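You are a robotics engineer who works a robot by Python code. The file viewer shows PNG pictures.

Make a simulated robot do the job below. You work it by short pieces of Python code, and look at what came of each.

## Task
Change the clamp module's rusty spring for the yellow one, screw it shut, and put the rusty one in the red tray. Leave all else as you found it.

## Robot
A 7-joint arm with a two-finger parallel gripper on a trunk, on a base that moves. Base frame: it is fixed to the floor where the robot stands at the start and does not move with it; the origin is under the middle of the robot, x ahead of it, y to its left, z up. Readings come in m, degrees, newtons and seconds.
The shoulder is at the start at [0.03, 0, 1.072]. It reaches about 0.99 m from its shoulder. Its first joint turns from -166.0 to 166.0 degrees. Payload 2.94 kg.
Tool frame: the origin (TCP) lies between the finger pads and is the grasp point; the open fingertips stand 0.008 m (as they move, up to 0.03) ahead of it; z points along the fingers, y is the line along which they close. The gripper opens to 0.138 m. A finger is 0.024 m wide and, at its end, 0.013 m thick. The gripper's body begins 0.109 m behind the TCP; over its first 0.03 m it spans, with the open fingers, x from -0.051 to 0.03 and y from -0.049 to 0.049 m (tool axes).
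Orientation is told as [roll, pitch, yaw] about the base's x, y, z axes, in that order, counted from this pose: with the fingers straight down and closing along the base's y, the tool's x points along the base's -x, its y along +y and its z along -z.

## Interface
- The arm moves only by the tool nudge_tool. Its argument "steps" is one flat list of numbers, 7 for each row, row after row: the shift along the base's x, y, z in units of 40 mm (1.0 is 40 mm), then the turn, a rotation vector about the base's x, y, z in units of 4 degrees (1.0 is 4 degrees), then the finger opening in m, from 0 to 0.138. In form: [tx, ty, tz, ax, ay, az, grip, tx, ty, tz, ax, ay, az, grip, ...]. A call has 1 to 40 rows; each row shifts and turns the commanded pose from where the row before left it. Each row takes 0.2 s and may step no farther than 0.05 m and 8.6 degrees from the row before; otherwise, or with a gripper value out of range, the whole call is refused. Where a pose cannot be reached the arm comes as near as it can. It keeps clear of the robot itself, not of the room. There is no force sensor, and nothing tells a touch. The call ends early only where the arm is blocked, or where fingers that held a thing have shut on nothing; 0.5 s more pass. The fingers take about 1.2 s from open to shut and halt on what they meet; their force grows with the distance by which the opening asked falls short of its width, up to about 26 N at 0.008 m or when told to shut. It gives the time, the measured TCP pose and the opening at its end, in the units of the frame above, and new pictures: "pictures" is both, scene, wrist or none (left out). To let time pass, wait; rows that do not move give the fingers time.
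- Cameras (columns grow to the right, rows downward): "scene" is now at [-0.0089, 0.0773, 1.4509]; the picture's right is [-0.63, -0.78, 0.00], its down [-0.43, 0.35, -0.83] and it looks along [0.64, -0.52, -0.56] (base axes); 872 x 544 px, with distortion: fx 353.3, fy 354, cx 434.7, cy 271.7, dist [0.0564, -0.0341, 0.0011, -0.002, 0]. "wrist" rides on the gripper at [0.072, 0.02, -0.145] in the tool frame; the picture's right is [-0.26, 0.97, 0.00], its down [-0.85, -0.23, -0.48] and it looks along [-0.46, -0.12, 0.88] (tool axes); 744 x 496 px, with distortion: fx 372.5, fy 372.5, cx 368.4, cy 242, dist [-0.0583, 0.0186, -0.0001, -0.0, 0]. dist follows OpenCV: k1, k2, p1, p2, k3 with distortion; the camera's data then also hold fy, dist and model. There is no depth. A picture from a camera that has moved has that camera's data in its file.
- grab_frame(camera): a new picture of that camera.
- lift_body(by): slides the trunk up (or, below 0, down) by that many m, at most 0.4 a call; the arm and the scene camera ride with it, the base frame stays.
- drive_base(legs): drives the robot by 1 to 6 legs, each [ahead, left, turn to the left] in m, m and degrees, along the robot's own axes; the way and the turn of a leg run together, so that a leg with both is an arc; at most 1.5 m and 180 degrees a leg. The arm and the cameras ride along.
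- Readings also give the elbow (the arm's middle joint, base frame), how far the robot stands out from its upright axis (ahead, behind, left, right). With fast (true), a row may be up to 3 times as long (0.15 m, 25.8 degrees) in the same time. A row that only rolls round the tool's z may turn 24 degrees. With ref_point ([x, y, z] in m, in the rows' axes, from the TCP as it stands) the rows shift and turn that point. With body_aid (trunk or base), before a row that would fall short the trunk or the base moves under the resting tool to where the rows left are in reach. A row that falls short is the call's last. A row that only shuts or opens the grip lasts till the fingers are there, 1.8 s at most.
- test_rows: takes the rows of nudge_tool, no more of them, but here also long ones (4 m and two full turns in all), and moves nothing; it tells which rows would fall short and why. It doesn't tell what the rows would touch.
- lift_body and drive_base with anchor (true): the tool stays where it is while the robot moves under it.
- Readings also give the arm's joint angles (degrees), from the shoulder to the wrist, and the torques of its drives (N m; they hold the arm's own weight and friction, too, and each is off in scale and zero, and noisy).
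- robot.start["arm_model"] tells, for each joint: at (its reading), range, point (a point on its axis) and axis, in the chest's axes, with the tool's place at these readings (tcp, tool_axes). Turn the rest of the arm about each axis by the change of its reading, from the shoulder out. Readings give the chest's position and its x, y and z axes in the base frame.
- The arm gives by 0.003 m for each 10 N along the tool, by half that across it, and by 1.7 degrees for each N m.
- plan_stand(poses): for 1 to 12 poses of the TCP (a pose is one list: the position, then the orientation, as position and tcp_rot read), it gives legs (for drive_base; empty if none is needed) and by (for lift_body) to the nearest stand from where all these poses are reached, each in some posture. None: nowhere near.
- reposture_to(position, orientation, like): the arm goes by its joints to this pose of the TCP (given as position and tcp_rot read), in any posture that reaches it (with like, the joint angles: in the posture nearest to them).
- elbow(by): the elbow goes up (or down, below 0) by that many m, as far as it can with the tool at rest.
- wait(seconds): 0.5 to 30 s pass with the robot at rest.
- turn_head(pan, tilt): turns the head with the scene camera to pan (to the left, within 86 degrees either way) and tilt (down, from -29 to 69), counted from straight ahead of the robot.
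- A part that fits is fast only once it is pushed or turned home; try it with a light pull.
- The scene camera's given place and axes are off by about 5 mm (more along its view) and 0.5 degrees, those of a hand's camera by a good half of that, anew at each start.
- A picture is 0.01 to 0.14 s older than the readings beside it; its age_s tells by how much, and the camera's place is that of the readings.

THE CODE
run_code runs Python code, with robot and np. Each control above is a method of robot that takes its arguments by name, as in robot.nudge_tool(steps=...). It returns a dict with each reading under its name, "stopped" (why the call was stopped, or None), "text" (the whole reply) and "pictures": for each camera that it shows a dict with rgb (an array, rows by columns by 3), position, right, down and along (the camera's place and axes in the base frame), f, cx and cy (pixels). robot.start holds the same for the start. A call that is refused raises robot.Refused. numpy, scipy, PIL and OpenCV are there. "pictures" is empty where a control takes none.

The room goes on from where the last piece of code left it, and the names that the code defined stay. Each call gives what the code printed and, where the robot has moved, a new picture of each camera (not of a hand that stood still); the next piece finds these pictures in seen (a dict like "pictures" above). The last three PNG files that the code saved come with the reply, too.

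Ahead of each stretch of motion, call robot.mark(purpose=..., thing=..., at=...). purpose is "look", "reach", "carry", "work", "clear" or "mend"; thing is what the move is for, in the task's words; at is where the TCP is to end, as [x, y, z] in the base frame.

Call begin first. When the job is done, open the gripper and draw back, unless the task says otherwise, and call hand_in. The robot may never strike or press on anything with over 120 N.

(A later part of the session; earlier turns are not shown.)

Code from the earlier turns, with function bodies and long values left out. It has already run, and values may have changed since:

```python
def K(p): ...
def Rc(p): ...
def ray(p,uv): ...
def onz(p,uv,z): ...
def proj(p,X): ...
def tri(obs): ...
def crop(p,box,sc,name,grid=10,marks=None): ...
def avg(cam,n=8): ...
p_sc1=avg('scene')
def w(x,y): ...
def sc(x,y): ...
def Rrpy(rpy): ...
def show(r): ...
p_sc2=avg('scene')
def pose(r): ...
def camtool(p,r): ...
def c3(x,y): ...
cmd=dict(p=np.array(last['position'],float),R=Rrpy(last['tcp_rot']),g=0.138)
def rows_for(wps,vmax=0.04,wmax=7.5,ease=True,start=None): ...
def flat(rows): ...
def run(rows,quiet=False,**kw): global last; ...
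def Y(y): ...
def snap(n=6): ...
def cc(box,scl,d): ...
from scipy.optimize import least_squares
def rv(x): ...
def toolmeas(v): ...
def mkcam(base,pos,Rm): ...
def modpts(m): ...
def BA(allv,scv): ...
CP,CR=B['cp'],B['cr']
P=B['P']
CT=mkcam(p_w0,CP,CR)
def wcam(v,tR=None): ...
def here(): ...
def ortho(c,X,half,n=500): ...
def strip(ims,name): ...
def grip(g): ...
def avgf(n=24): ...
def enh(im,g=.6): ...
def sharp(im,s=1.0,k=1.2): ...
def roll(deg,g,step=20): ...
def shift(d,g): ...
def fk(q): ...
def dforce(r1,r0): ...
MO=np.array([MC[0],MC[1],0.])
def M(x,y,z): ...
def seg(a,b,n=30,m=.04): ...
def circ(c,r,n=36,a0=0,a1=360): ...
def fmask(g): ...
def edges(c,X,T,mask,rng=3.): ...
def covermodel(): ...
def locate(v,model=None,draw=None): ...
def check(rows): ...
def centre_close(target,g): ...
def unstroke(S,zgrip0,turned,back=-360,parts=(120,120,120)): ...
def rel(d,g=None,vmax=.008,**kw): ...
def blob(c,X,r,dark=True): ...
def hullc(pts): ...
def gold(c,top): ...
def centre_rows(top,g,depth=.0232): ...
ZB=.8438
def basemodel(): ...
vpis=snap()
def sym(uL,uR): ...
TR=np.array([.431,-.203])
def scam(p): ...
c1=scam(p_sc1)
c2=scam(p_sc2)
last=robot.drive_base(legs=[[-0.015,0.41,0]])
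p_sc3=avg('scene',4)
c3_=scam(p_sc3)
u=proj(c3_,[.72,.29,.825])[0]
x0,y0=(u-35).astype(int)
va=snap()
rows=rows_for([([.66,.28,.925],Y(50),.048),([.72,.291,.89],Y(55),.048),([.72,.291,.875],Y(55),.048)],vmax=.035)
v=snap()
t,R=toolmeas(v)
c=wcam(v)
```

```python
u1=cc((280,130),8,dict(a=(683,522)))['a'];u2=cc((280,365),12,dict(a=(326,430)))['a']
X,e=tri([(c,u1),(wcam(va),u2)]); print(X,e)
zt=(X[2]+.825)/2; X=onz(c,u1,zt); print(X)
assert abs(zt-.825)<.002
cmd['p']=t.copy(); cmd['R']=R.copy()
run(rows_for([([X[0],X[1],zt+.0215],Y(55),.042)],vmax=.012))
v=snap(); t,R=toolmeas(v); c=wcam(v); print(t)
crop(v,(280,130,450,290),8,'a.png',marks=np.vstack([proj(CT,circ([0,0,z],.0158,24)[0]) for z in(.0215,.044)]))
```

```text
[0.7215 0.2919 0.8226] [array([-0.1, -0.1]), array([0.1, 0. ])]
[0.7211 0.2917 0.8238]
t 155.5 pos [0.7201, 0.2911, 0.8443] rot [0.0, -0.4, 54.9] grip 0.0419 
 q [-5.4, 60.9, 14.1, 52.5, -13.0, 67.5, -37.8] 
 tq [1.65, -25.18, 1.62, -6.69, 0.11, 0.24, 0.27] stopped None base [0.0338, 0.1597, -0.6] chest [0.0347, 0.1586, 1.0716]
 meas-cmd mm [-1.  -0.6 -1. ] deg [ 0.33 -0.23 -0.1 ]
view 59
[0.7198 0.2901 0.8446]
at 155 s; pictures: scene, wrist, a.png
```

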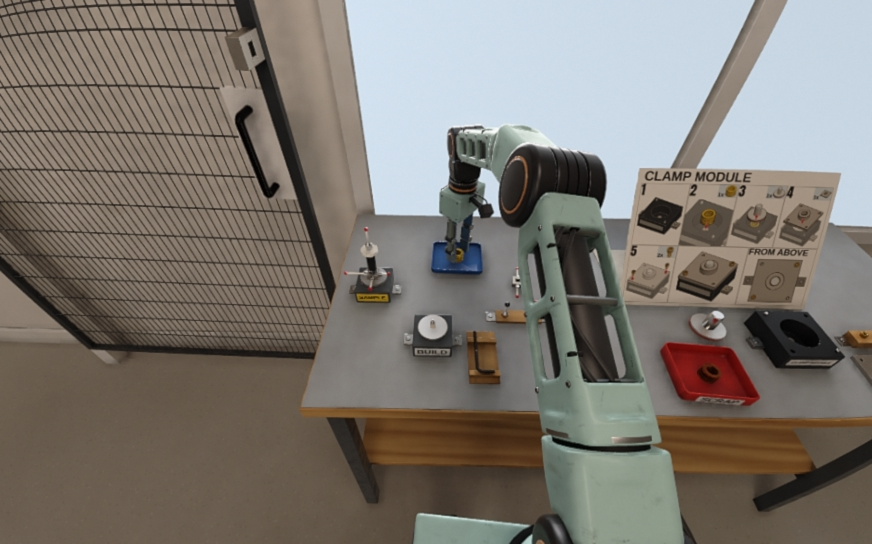

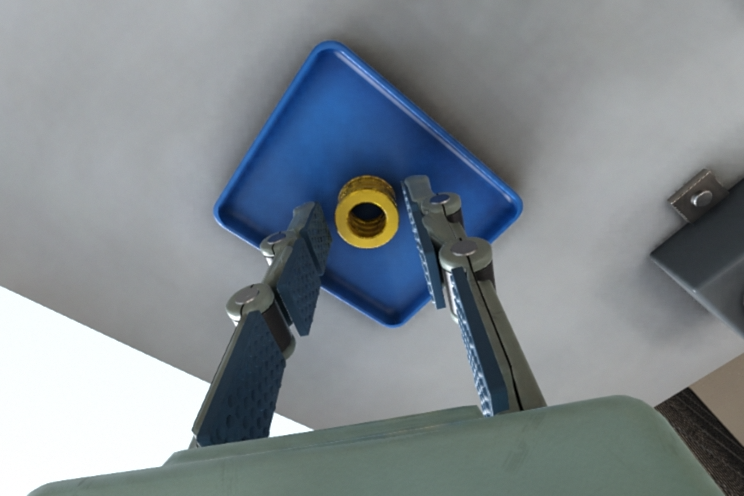

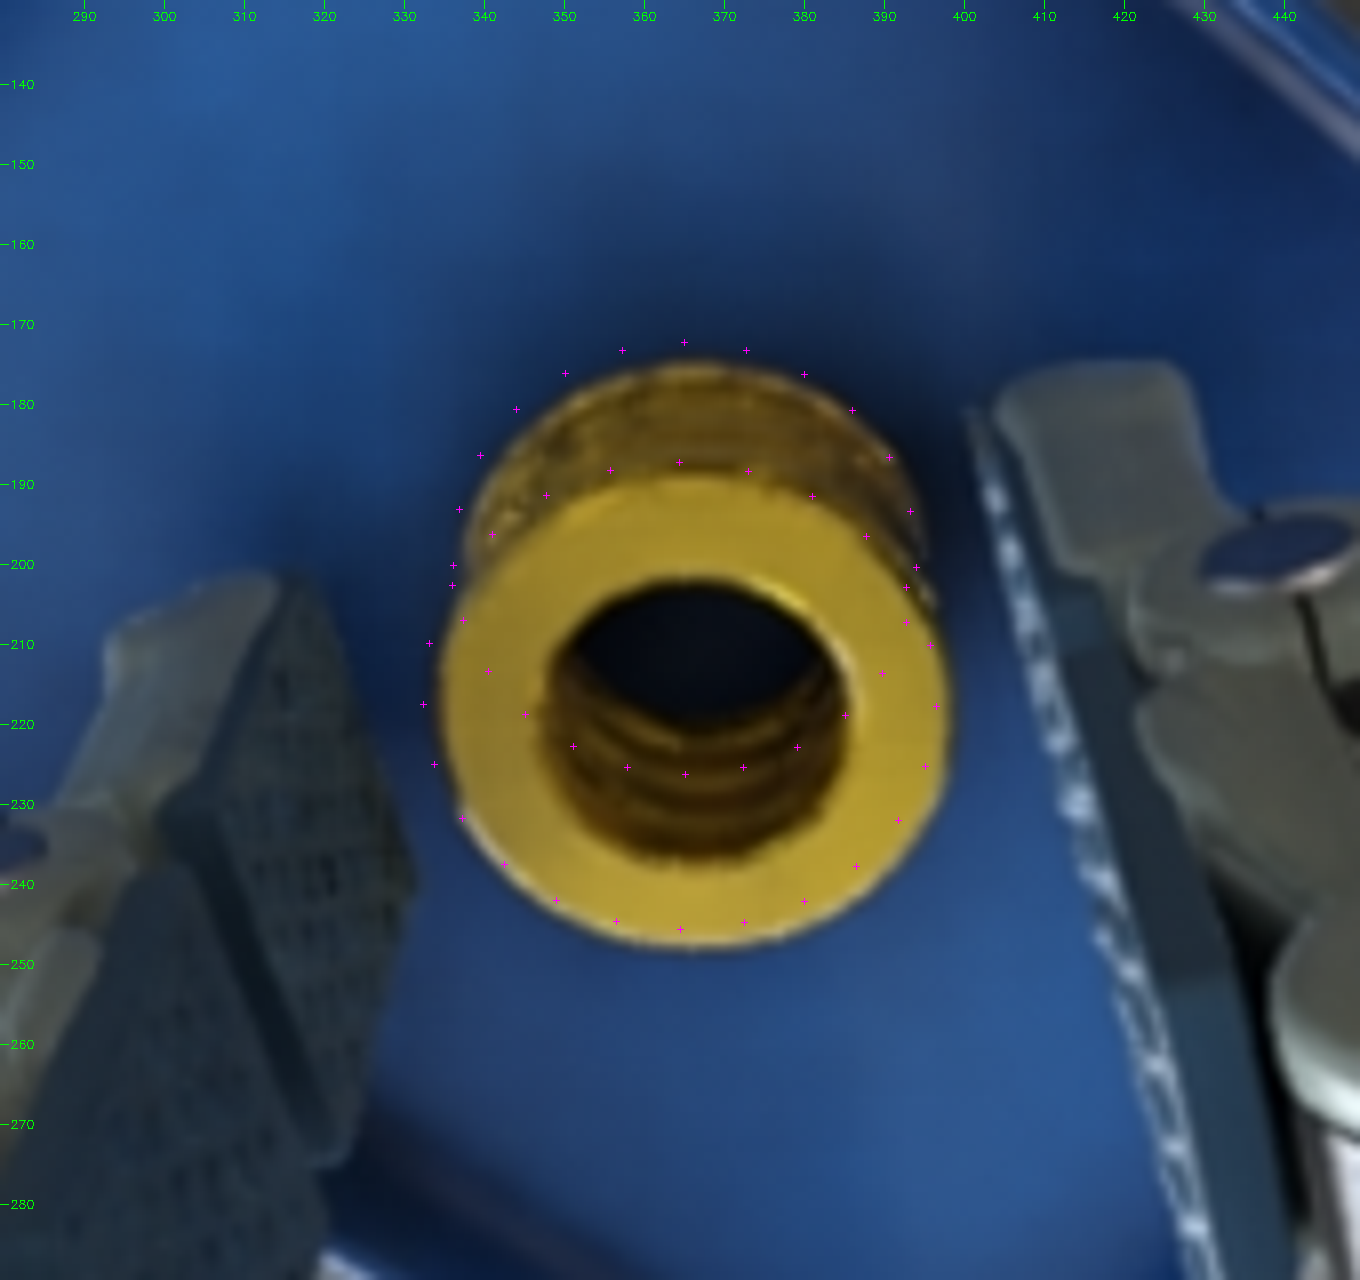

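```python
print('stylus top',tri([(wcam(va),(163,219)),(c3_,(535.3,302))]))
q=onz(CT,(366.3,219.3),.0208); d=R@np.array([q[0],q[1],0])+[0,0,.0007]; print(q,d)
run(shift(d,.042)+grip(0)); assert last['grip_width']>.028
robot.mark(purpose='carry',thing='yellow spring to the clamp module',at=[MO[0],MO[1],0.851])
rows=rows_for([([.719,.291,.875],Y(55),0),([.68,.26,.94],Y(57),0),([.60,.17,.955],Y(62),0),([.495,.02,.95],Y(66),0)],vmax=.035)
check(rows); run(rows)
v=snap(); crop(v,(280,130,450,290),8,'a.png',marks=np.vstack([proj(CT,circ([0,0,z],.0158,24)[0]) for z in(.0215,.044)]))
```

```text
stylus top (array([0.5506, 0.1141, 0.8442]), [array([ 0.6, -0.1]), array([ 0.2, -0.1])])
[-0.0008  0.0007  0.0208] [-0.0002  0.001   0.0007]
t 156.3 pos [0.7187, 0.2915, 0.8468] rot [0.0, -0.4, 54.9] grip 0.0314 
 q [-5.6, 60.9, 14.1, 52.4, -13.0, 67.7, -37.7] 
 tq [2.97, -25.58, 1.37, -6.13, 0.07, 0.1, 0.22] stopped None base [0.0338, 0.1597, -0.6] chest [0.0347, 0.1586, 1.0716]
 meas-cmd mm [-2.3 -1.2  0.8] deg [ 0.33 -0.23 -0.1 ]
t 159.4 pos [0.4936, 0.0191, 0.9506] rot [-0.2, -0.1, 65.9] grip 0.0314 
 q [30.5, 19.2, 15.0, 107.8, -6.0, 53.6, -78.9] 
 tq [1.6, -16.08, 0.16, -6.4, 0.03, 0.22, 0.26] stopped None base [0.0338, 0.1597, -0.6] chest [0.0348, 0.1586, 1.0716]
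 meas-cmd mm [-1.4 -0.9  0.6] deg [ 0.01 -0.22 -0.1 ]
view 60
at 159 s; pictures: scene, wrist, a.png
```

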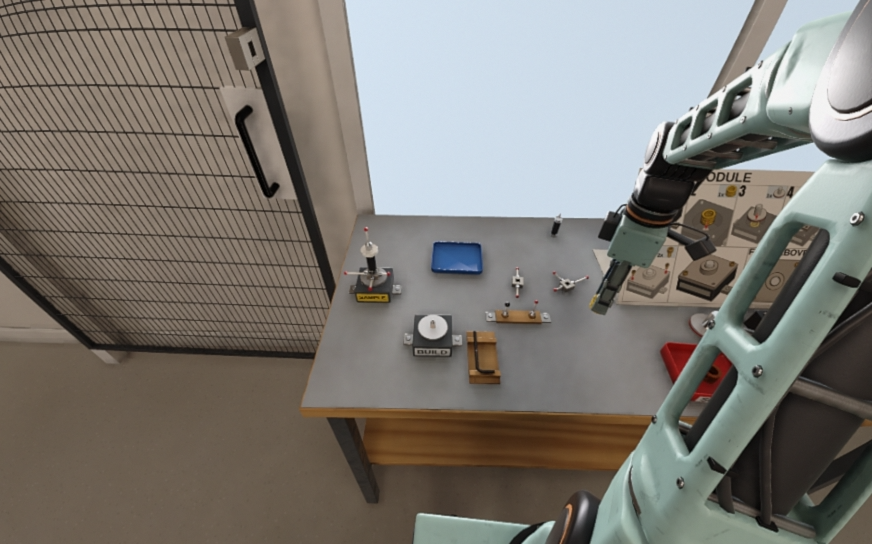

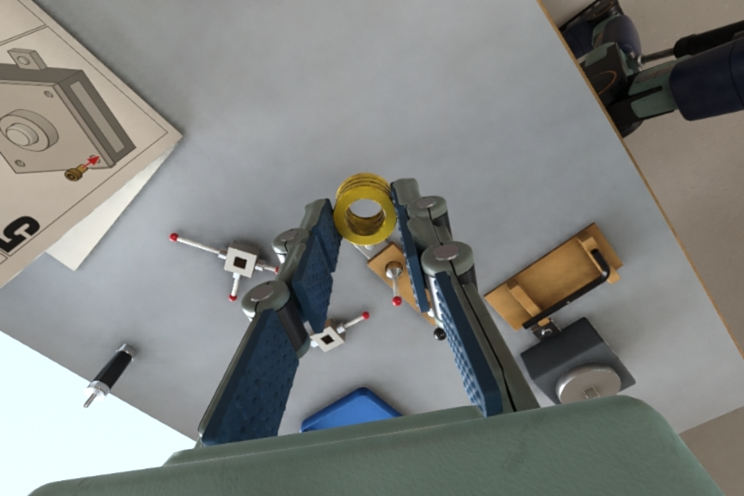

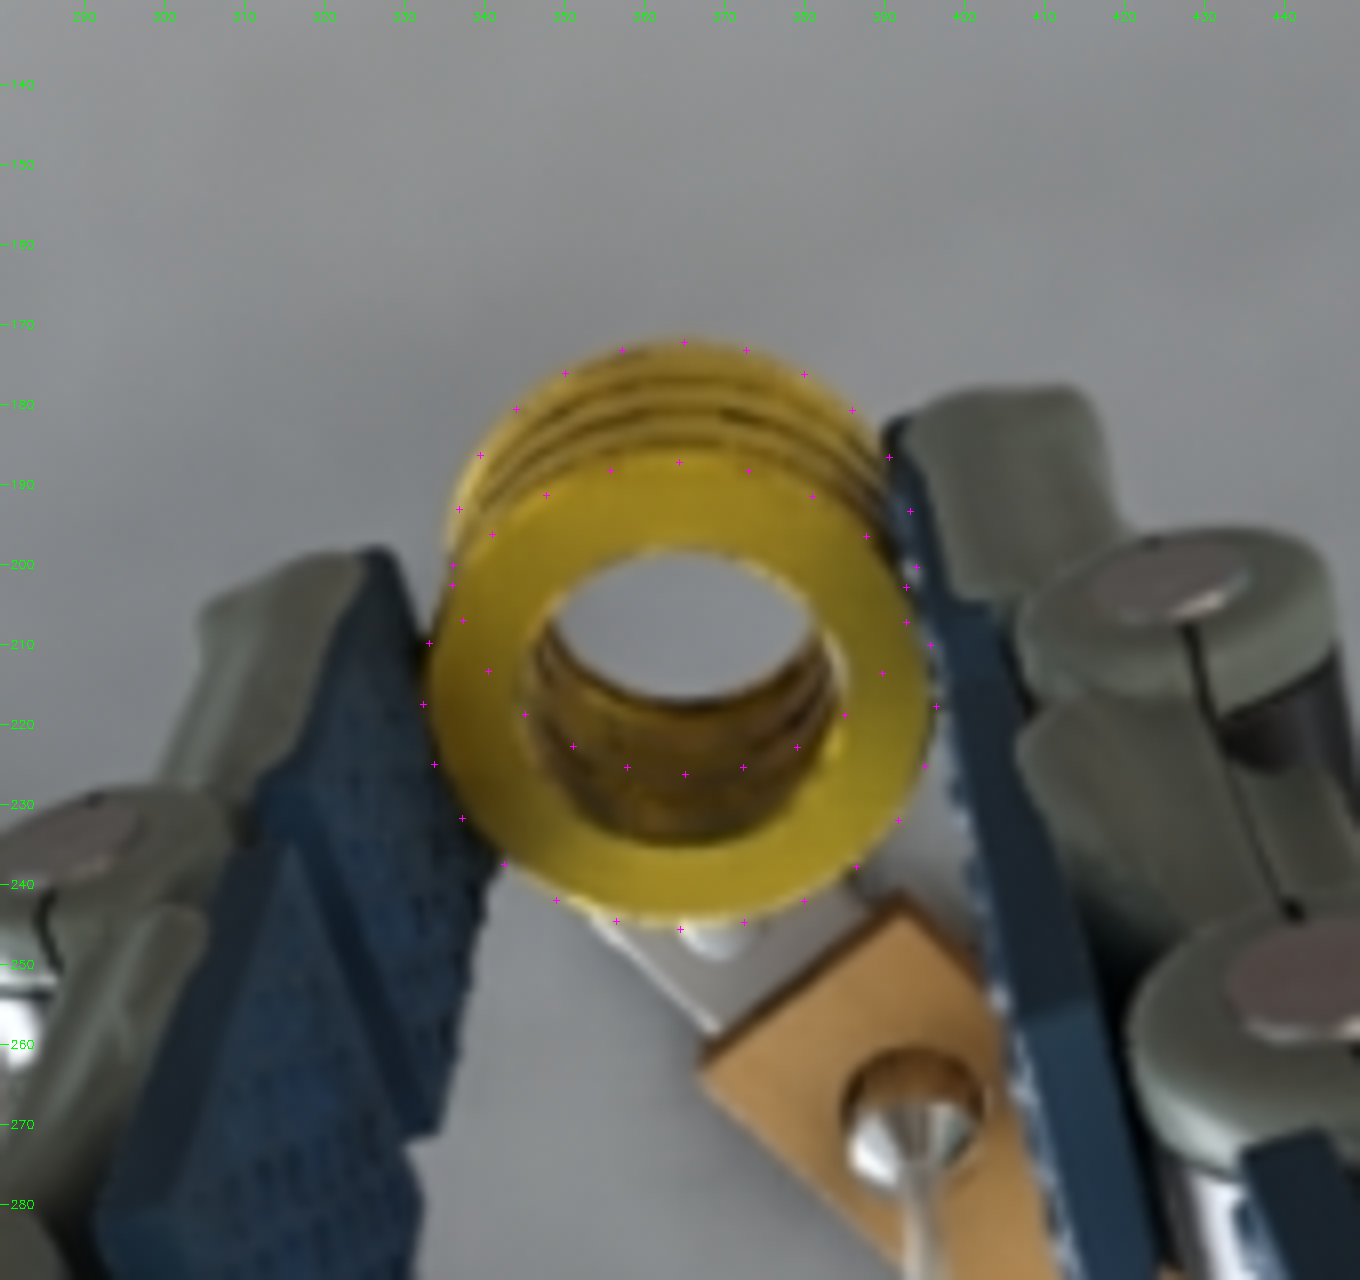

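```python
last=robot.drive_base(legs=[[0.016,-0.41,0]]); show(last)
t,R=here(); cmd['p']=t.copy(); cmd['R']=R.copy()
rows=rows_for([([MO[0],MO[1],.925],Y(66),0),([MO[0],MO[1],.897],Y(66),0)],vmax=.02)
check(rows); run(rows)
v=snap(8); t,R=locate(v,basemodel()); c=wcam(v,(t,R))
mk=[proj(c,circ(M(0,0,z),r_,24)[0]) for z,r_ in[(ZB,.034)]]
crop(enh(v['rgb'],.7),(200,30,540,330),4,'a.png',marks=np.vstack(mk+[proj(c,[[*P[k][:2],ZB] for k in('FL','FR','BR','BL','S1','S2')])]))
```

```text
t 163.5 pos [0.5047, -0.3917, 0.9511] rot [0.0, -0.4, 66.1] grip 0.0314 
 q [30.7, 19.3, 15.2, 107.6, -5.7, 53.8, -79.7] 
 tq [2.41, -16.38, 0.57, -5.81, 0.18, 0.08, 0.19] stopped None base [0.0525, -0.2476, -0.7] chest [0.0473, -0.2502, 1.073]
t 164.9 pos [0.5199, -0.4053, 0.8983] rot [-0.1, 0.0, 66.1] grip 0.0314 
 q [29.7, 26.5, 13.7, 106.6, -8.3, 47.8, -78.5] 
 tq [1.94, -17.19, 0.92, -5.44, 0.01, 0.06, 0.27] stopped None base [0.0526, -0.2477, -0.7] chest [0.0476, -0.2501, 1.073]
 meas-cmd mm [-1.2 -0.6  1.3] deg [-0.04 -0.09  0.1 ]
view 61
located [ 0.5213 -0.4045  0.8993] corr mm [-0.11  0.75  1.25] [ 0.   -0.01 -0.02] n 74 rms px 0.39
at 165 s; pictures: scene, wrist, a.png
```

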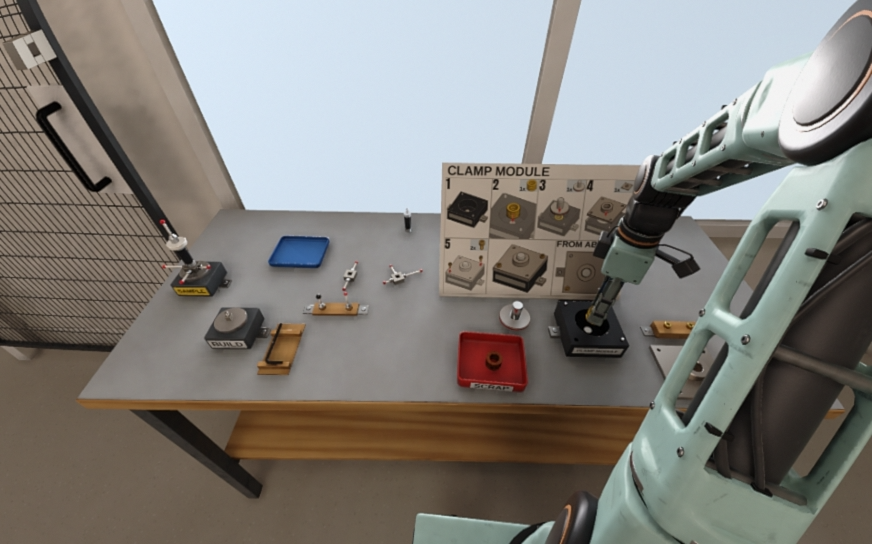

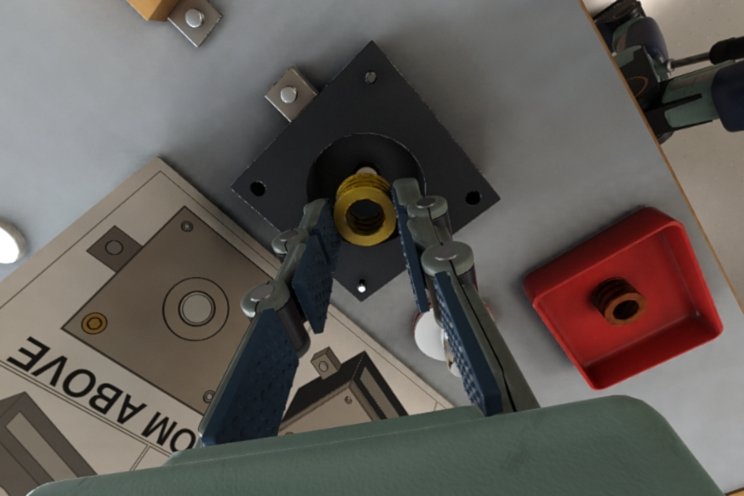

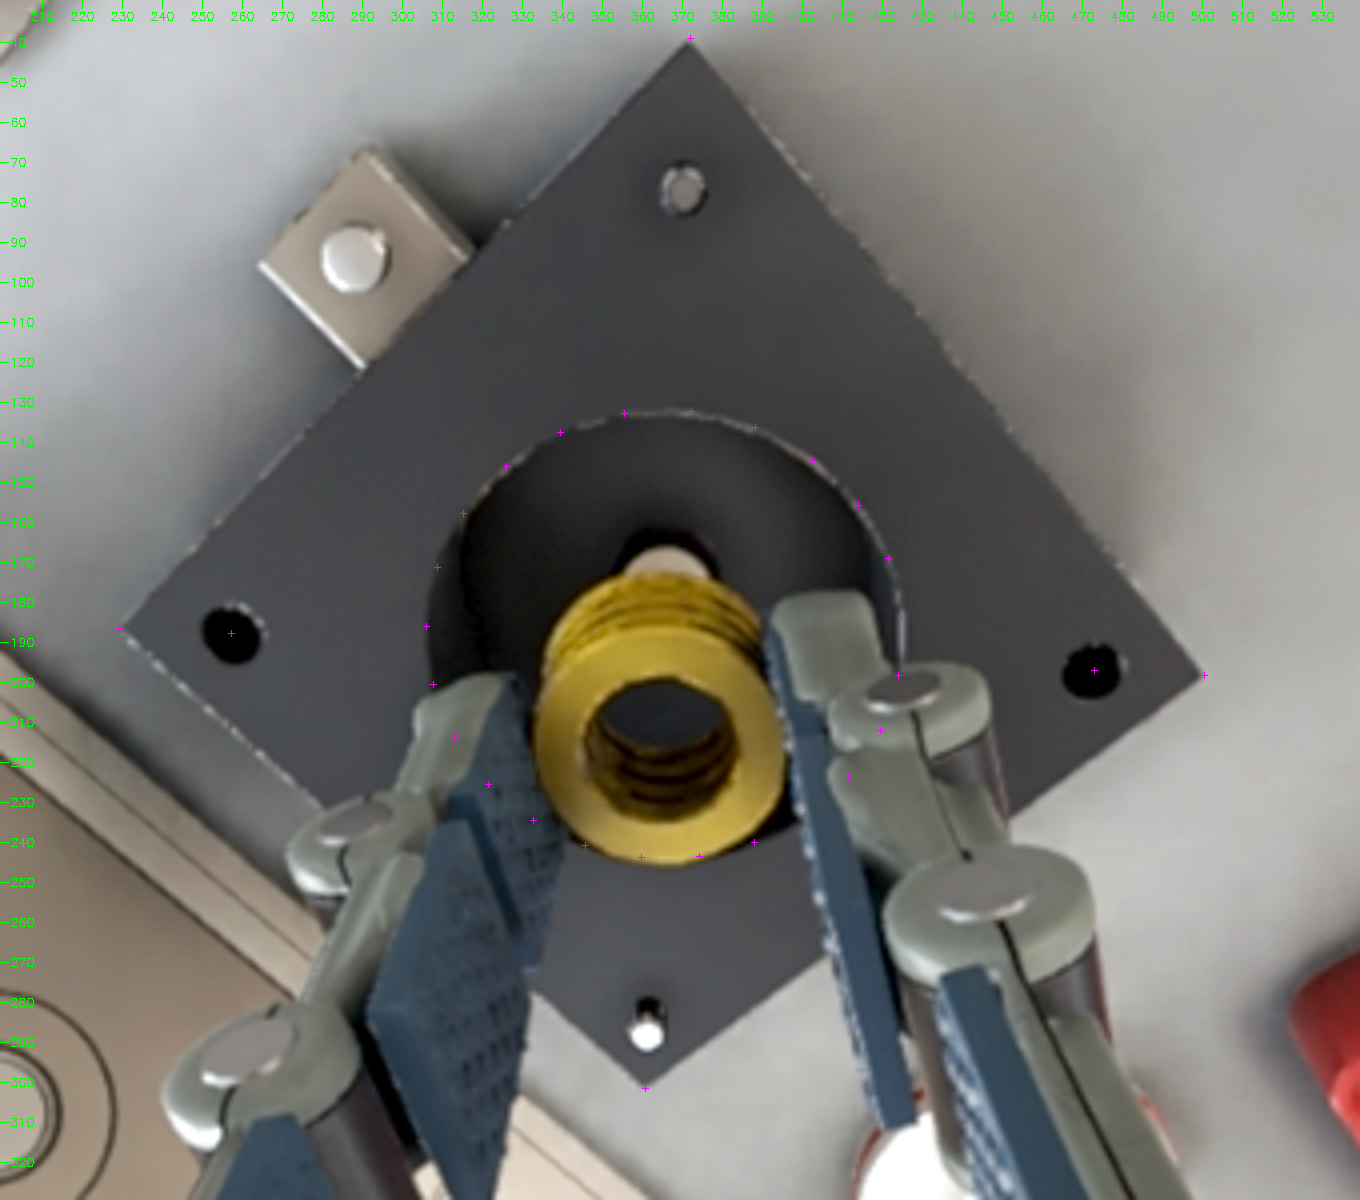

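```python
r0=last; cmd['p']=t.copy()
run(rows_for([([MO[0],MO[1],.8755],Y(66),0)],vmax=.01),quiet=True)
v=snap(4); t,R=locate(v,basemodel()); d=M(0,0,0)-t; assert np.abs(d[:2]).max()<.002
rel([d[0],d[1],.8585-t[2]],vmax=.005); F=dforce(last,r0); print(F)
v=snap(4); t,R=locate(v,basemodel())
if F[2]>-4:
    d=M(0,0,0)-t; rel([d[0],d[1],.8515-t[2]],vmax=.003); F=dforce(last,r0); print(F)
    v=snap(8); t,R=locate(v,basemodel())
crop(enh(v['rgb'],.6),(280,130,450,290),8,'a.png')
```

```text
view 62
located [ 0.5212 -0.4051  0.8757] corr mm [-0.62  1.24  1.56] [-0.   -0.   -0.04] n 65 rms px 0.33
t 167.3 pos [0.5216, -0.4039, 0.8565] rot [0.0, 0.0, 66.1] grip 0.0314 
 q [28.7, 30.7, 12.7, 108.1, -9.7, 42.2, -77.1] 
 tq [2.25, -18.51, 0.75, -4.78, 0.03, 0.12, 0.26] stopped None base [0.0526, -0.2476, -0.7] chest [0.0477, -0.2501, 1.073]
 meas-cmd mm [ 0.6  0.3 -1.8] deg [0.  0.  0.1]
[-0.5  0.   1.4]
view 63
located [ 0.5215 -0.403   0.8577] corr mm [-0.8   0.69  1.08] [-0.01 -0.01 -0.03] n 69 rms px 0.48
t 168.4 pos [0.5214, -0.4065, 0.8501] rot [-0.1, -0.1, 66.1] grip 0.0314 
 q [28.9, 31.3, 12.6, 108.3, -9.9, 41.3, -77.3] 
 tq [3.19, -18.57, 0.58, -5.0, 0.01, 0.35, 0.21] stopped None base [0.0526, -0.2476, -0.7] chest [0.0477, -0.2501, 1.073]
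 meas-cmd mm [ 0.7 -0.5 -2. ] deg [ 0.05 -0.13  0.1 ]
[-1.2 -0.3  2.4]
view 64
located [ 0.5209 -0.4051  0.852 ] corr mm [0.03 0.97 1.98] [-0.01 -0.01 -0.03] n 62 rms px 0.33
at 168 s; pictures: scene, wrist, a.png
```

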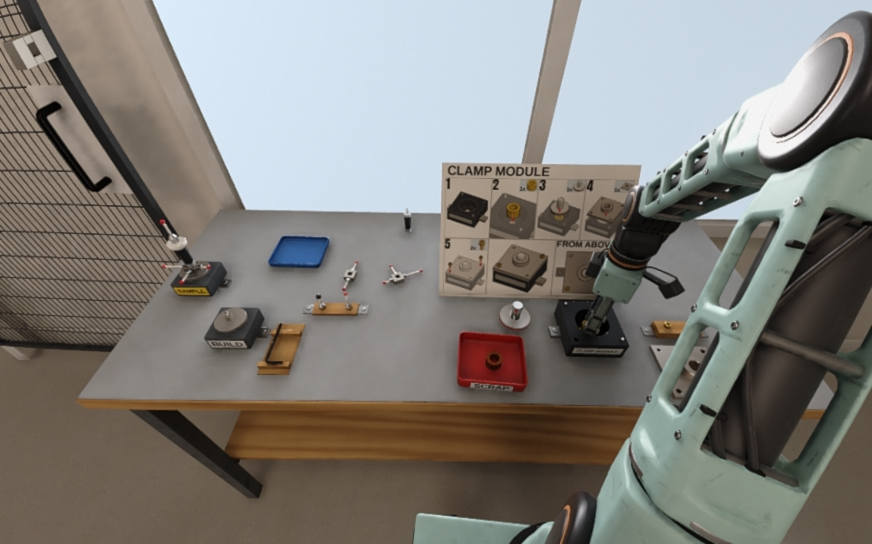

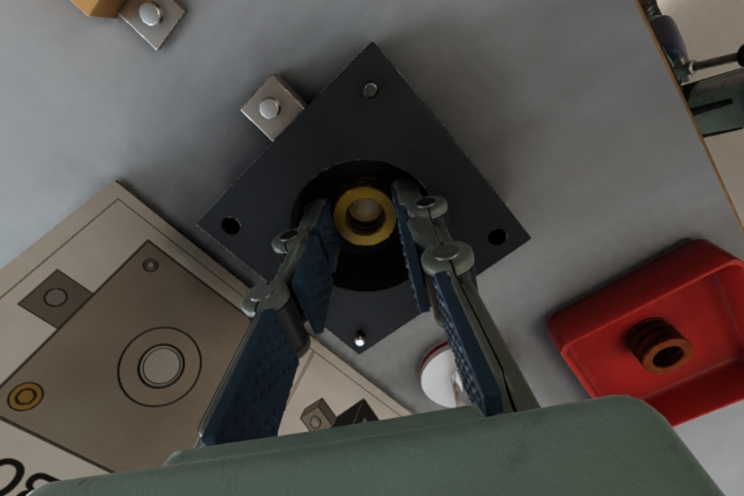

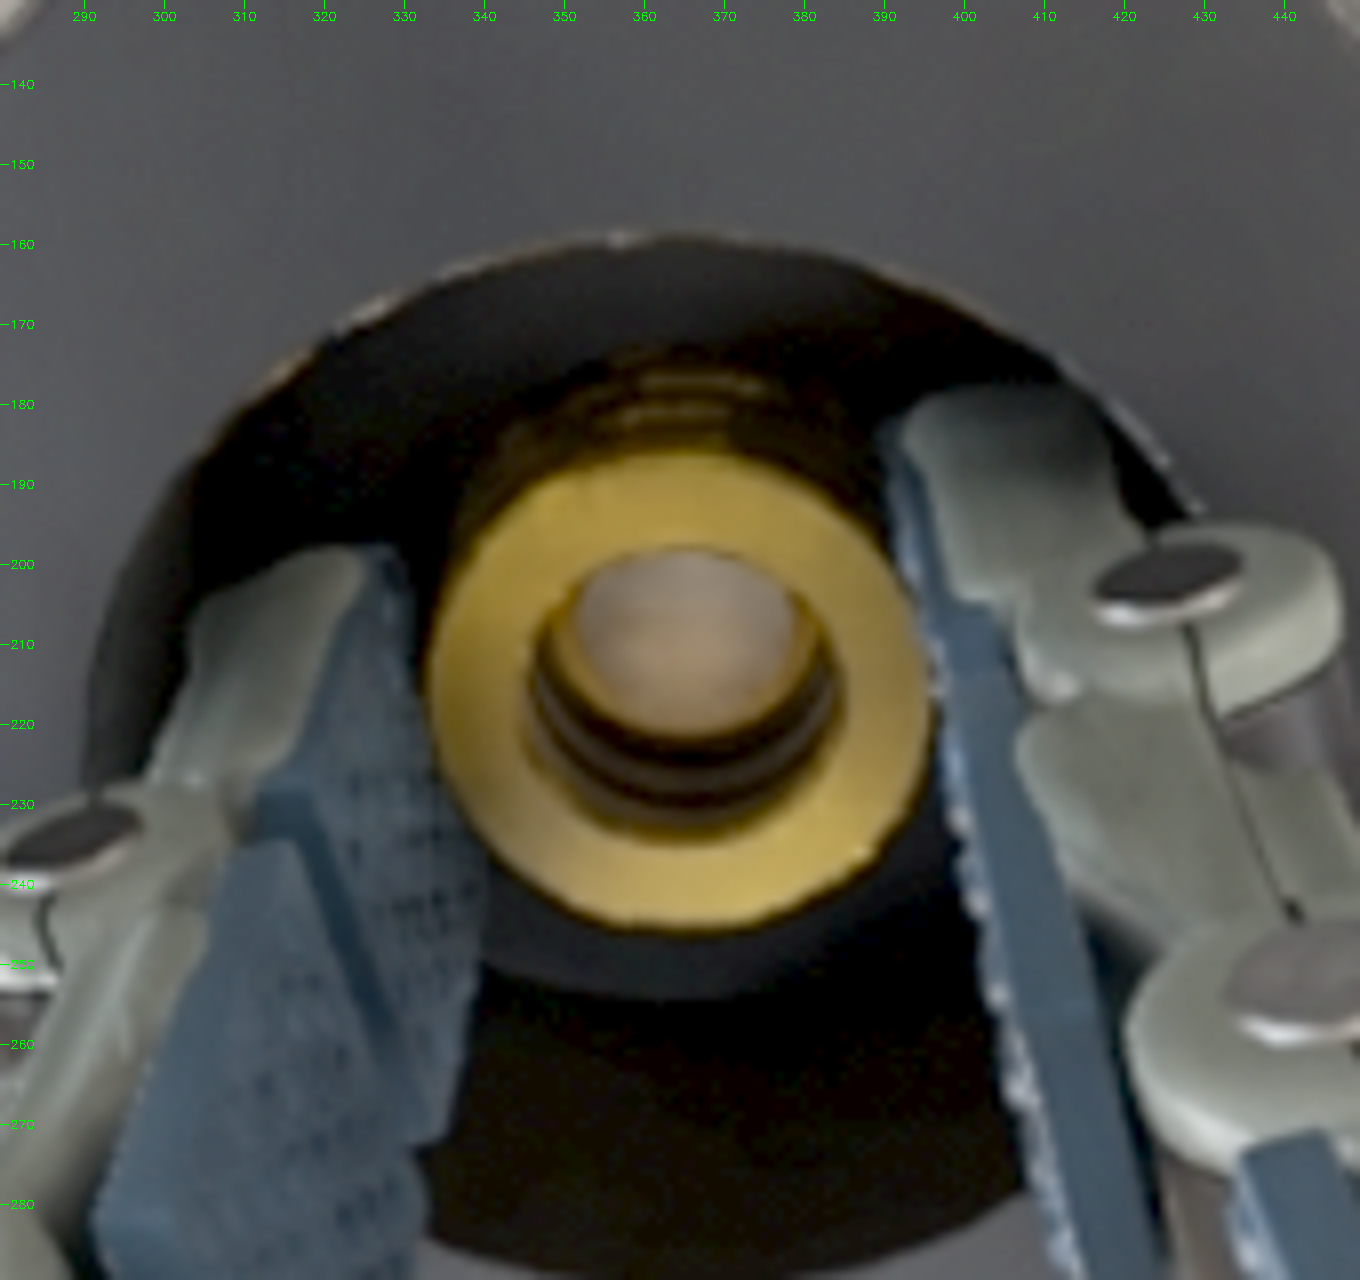

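```python
robot.mark(purpose='work',thing='yellow spring, onto its seat',at=[MO[0],MO[1],0.850])
r0=last; zb=t[2]
rel([0,0,-.003],vmax=.003); F=dforce(last,r0); v=snap(4); t,R=locate(v,basemodel()); print(F,t[2]-zb)
if F[2]<-4:
    robot.mark(purpose='clear',thing='yellow spring in the bore',at=[MO[0],MO[1],0.885])
    run(shift([0,0,.003+(t[2]-zb)],0)+grip(.0345))
    print(last['grip_width'])
    if last['grip_width']>.033:
        rel([0,0,.030],vmax=.008)
        v=snap(8); t,R=locate(v,basemodel())
c=wcam(v,(t,R)); mk=[proj(c,circ(M(0,0,z),r_,24)[0]) for z,r_ in[(ZB,.034),(.8315,.016)]]
crop(enh(v['rgb'],.6),(280,110,450,270),8,'a.png',marks=np.vstack(mk))
```

```text
t 169.0 pos [0.5215, -0.4065, 0.8497] rot [-0.1, -0.1, 66.1] grip 0.0314 
 q [28.9, 31.5, 12.6, 108.1, -9.9, 41.4, -77.3] 
 tq [1.84, -14.49, 0.13, -3.35, -0.11, -0.18, 0.27] stopped None base [0.0526, -0.2477, -0.7] chest [0.0471, -0.25, 1.0732]
 meas-cmd mm [ 0.8 -0.5  0.6] deg [ 0.05 -0.13  0.1 ]
view 65
located [ 0.521  -0.4051  0.8516] corr mm [0.02 0.93 1.9 ] [-0.   -0.01 -0.03] n 62 rms px 0.34
[  1.7  -0.4 -10. ] -0.00043937777121261234
t 169.8 pos [0.5215, -0.4066, 0.8497] rot [0.0, -0.1, 66.1] grip 0.0349 
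 q [28.9, 31.4, 12.6, 108.1, -9.9, 41.4, -77.3] 
 tq [1.8, -18.27, 0.51, -4.46, 0.0, 0.1, 0.27] stopped None base [0.0526, -0.2477, -0.7] chest [0.0476, -0.2502, 1.073]
 meas-cmd mm [ 0.8 -0.6 -1.9] deg [ 0.09 -0.04  0.1 ]
0.0349
t 171.1 pos [0.5207, -0.4047, 0.8799] rot [-0.1, -0.1, 66.1] grip 0.0349 
 q [29.6, 28.2, 13.3, 107.4, -8.9, 45.4, -78.2] 
 tq [2.57, -17.2, 0.66, -5.46, 0.12, 0.22, 0.23] stopped None base [0.0526, -0.2476, -0.7] chest [0.0475, -0.2502, 1.073]
 meas-cmd mm [ 0.   1.3 -1.7] deg [ 0.05 -0.13  0.1 ]
view 66
located [ 0.5203 -0.4057  0.8819] corr mm [-1.04  0.03  1.95] [-0.01 -0.01 -0.04] n 71 rms px 0.43
at 171 s; pictures: scene, wrist, a.png
```

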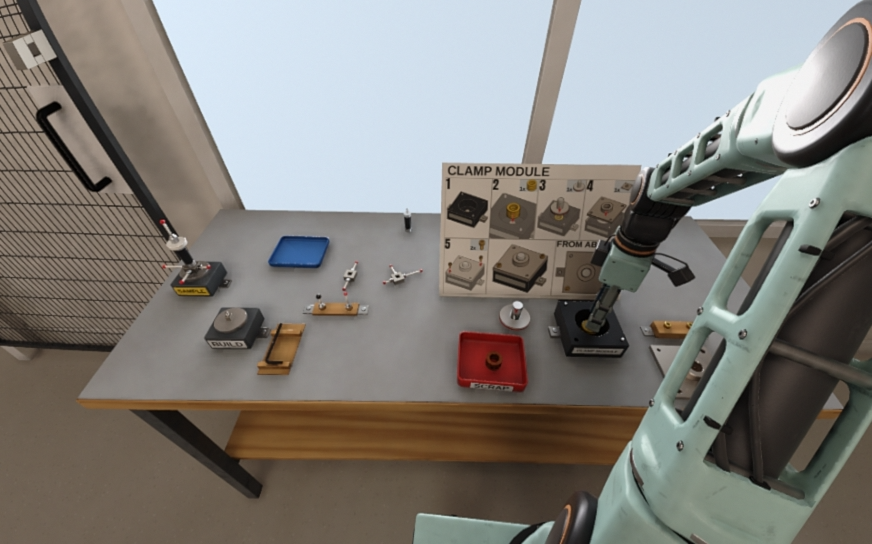

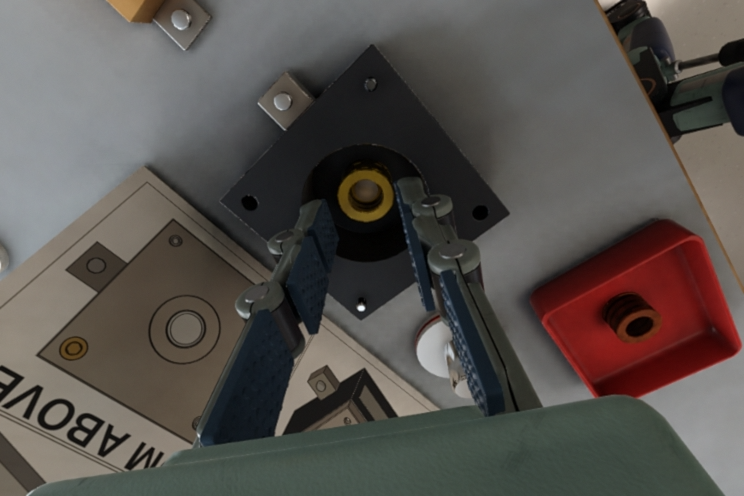

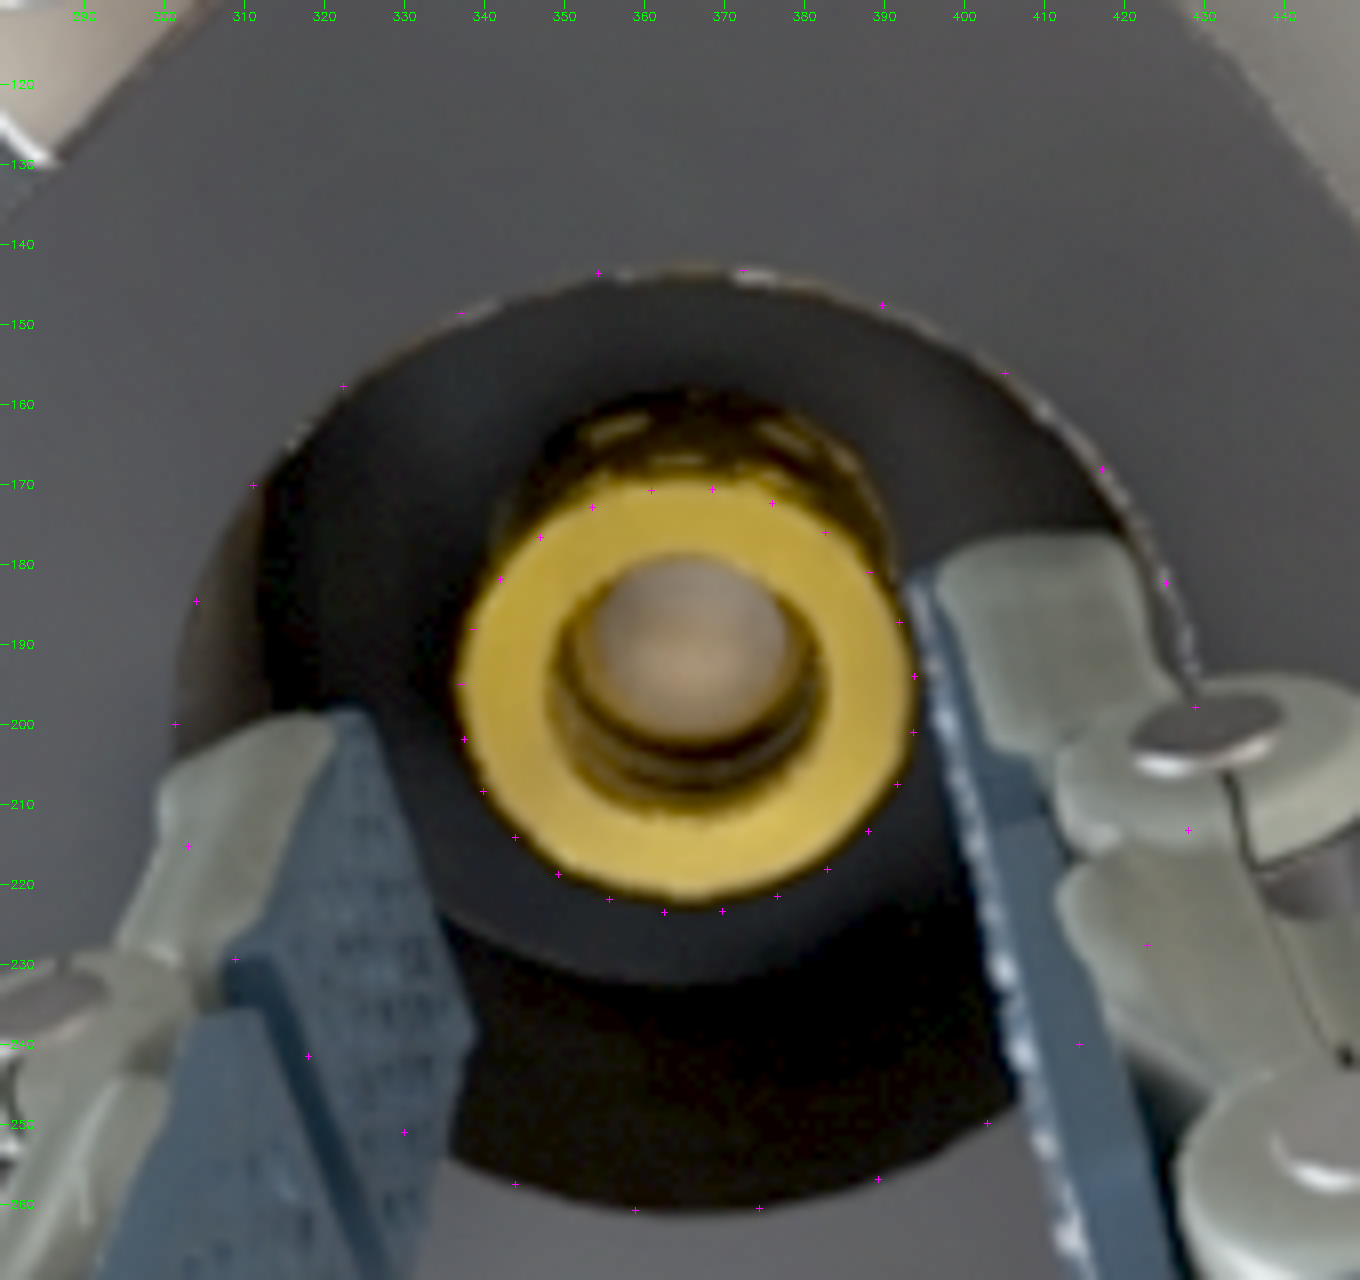

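```python
robot.mark(purpose='reach',thing='piston',at=[.549,-.2555,0.852])
cmd['p']=t-[0,0,.0014]
rows=rows_for([([MO[0]+.003,MO[1]+.012,.902],Y(66),.038),([.547,-.27,.902],Y(66),.038),([.5488,-.2552,.886],Y(66),.038)],vmax=.03)
rows+=rows_for([([.5488,-.2552,.852],Y(66),.038)],vmax=.012,start=(np.array([.5488,-.2552,.886]),Y(66),.038))
check(rows); run(rows)
v=snap(); t,R=toolmeas(v); print(t)
def fitcirc(c,X,r,mask,a0=0,a1=360,rngs=(5,2,1.5),n=72):
    X=np.array(X,float)
    for rng in rngs:
        Q,T=circ(X,r,n,a0,a1); E=edges(c,Q,T,mask,rng); W=np.array([onz(c,e[1],X[2]) for e in E])
        S=least_squares(lambda x:(np.hypot(W[:,0]-x[0],W[:,1]-x[1])-x[2])*1e3,[X[0],X[1],r],loss='soft_l1',f_scale=.15,x_scale=1e-3)
        X[:2]=S.x[:2]; r=S.x[2]
    print('circle',X,'r',round(r,5),'n',len(E),'mad mm',np.median(np.abs(S.fun)).round(2)); return X,r,np.array([e[1] for e in E])
def tcam(v): return mkcam(v,CP,CR)
Xa,ra,Ua=fitcirc(tcam(vpis),[0,0,.0405],.033,fmask(.0243))
Xb,rb,Ub=fitcirc(tcam(v),[0,0,.0405],.033,fmask(.038))
crop(v,(280,110,450,280),8,'a.png',marks=np.r_[Ub,proj(CT,circ([0,0,.0057],.0118,24)[0])])
crop(vpis,(280,110,450,280),8,'b.png',marks=np.r_[Ua,proj(CT,circ([0,0,.0057],.0118,24)[0])])
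```

```text
t 173.7 pos [0.5487, -0.2545, 0.8543] rot [0.0, -0.1, 66.1] grip 0.038 
 q [11.9, 31.6, 14.8, 107.9, -11.6, 42.0, -57.2] 
 tq [2.18, -17.82, 0.73, -4.68, 0.03, 0.07, 0.25] stopped None base [0.0526, -0.2477, -0.7] chest [0.0476, -0.2502, 1.073]
 meas-cmd mm [-0.1  0.7  2.3] deg [ 0.09 -0.04  0.1 ]
view 67
[ 0.5493 -0.2545  0.853 ]
circle [-0.0002  0.0001  0.0405] r 0.03285 n 35 mad mm 0.06
circle [0.0006 0.0004 0.0405] r 0.03333 n 41 mad mm 0.14
at 174 s; pictures: scene, wrist, a.png, b.png
```

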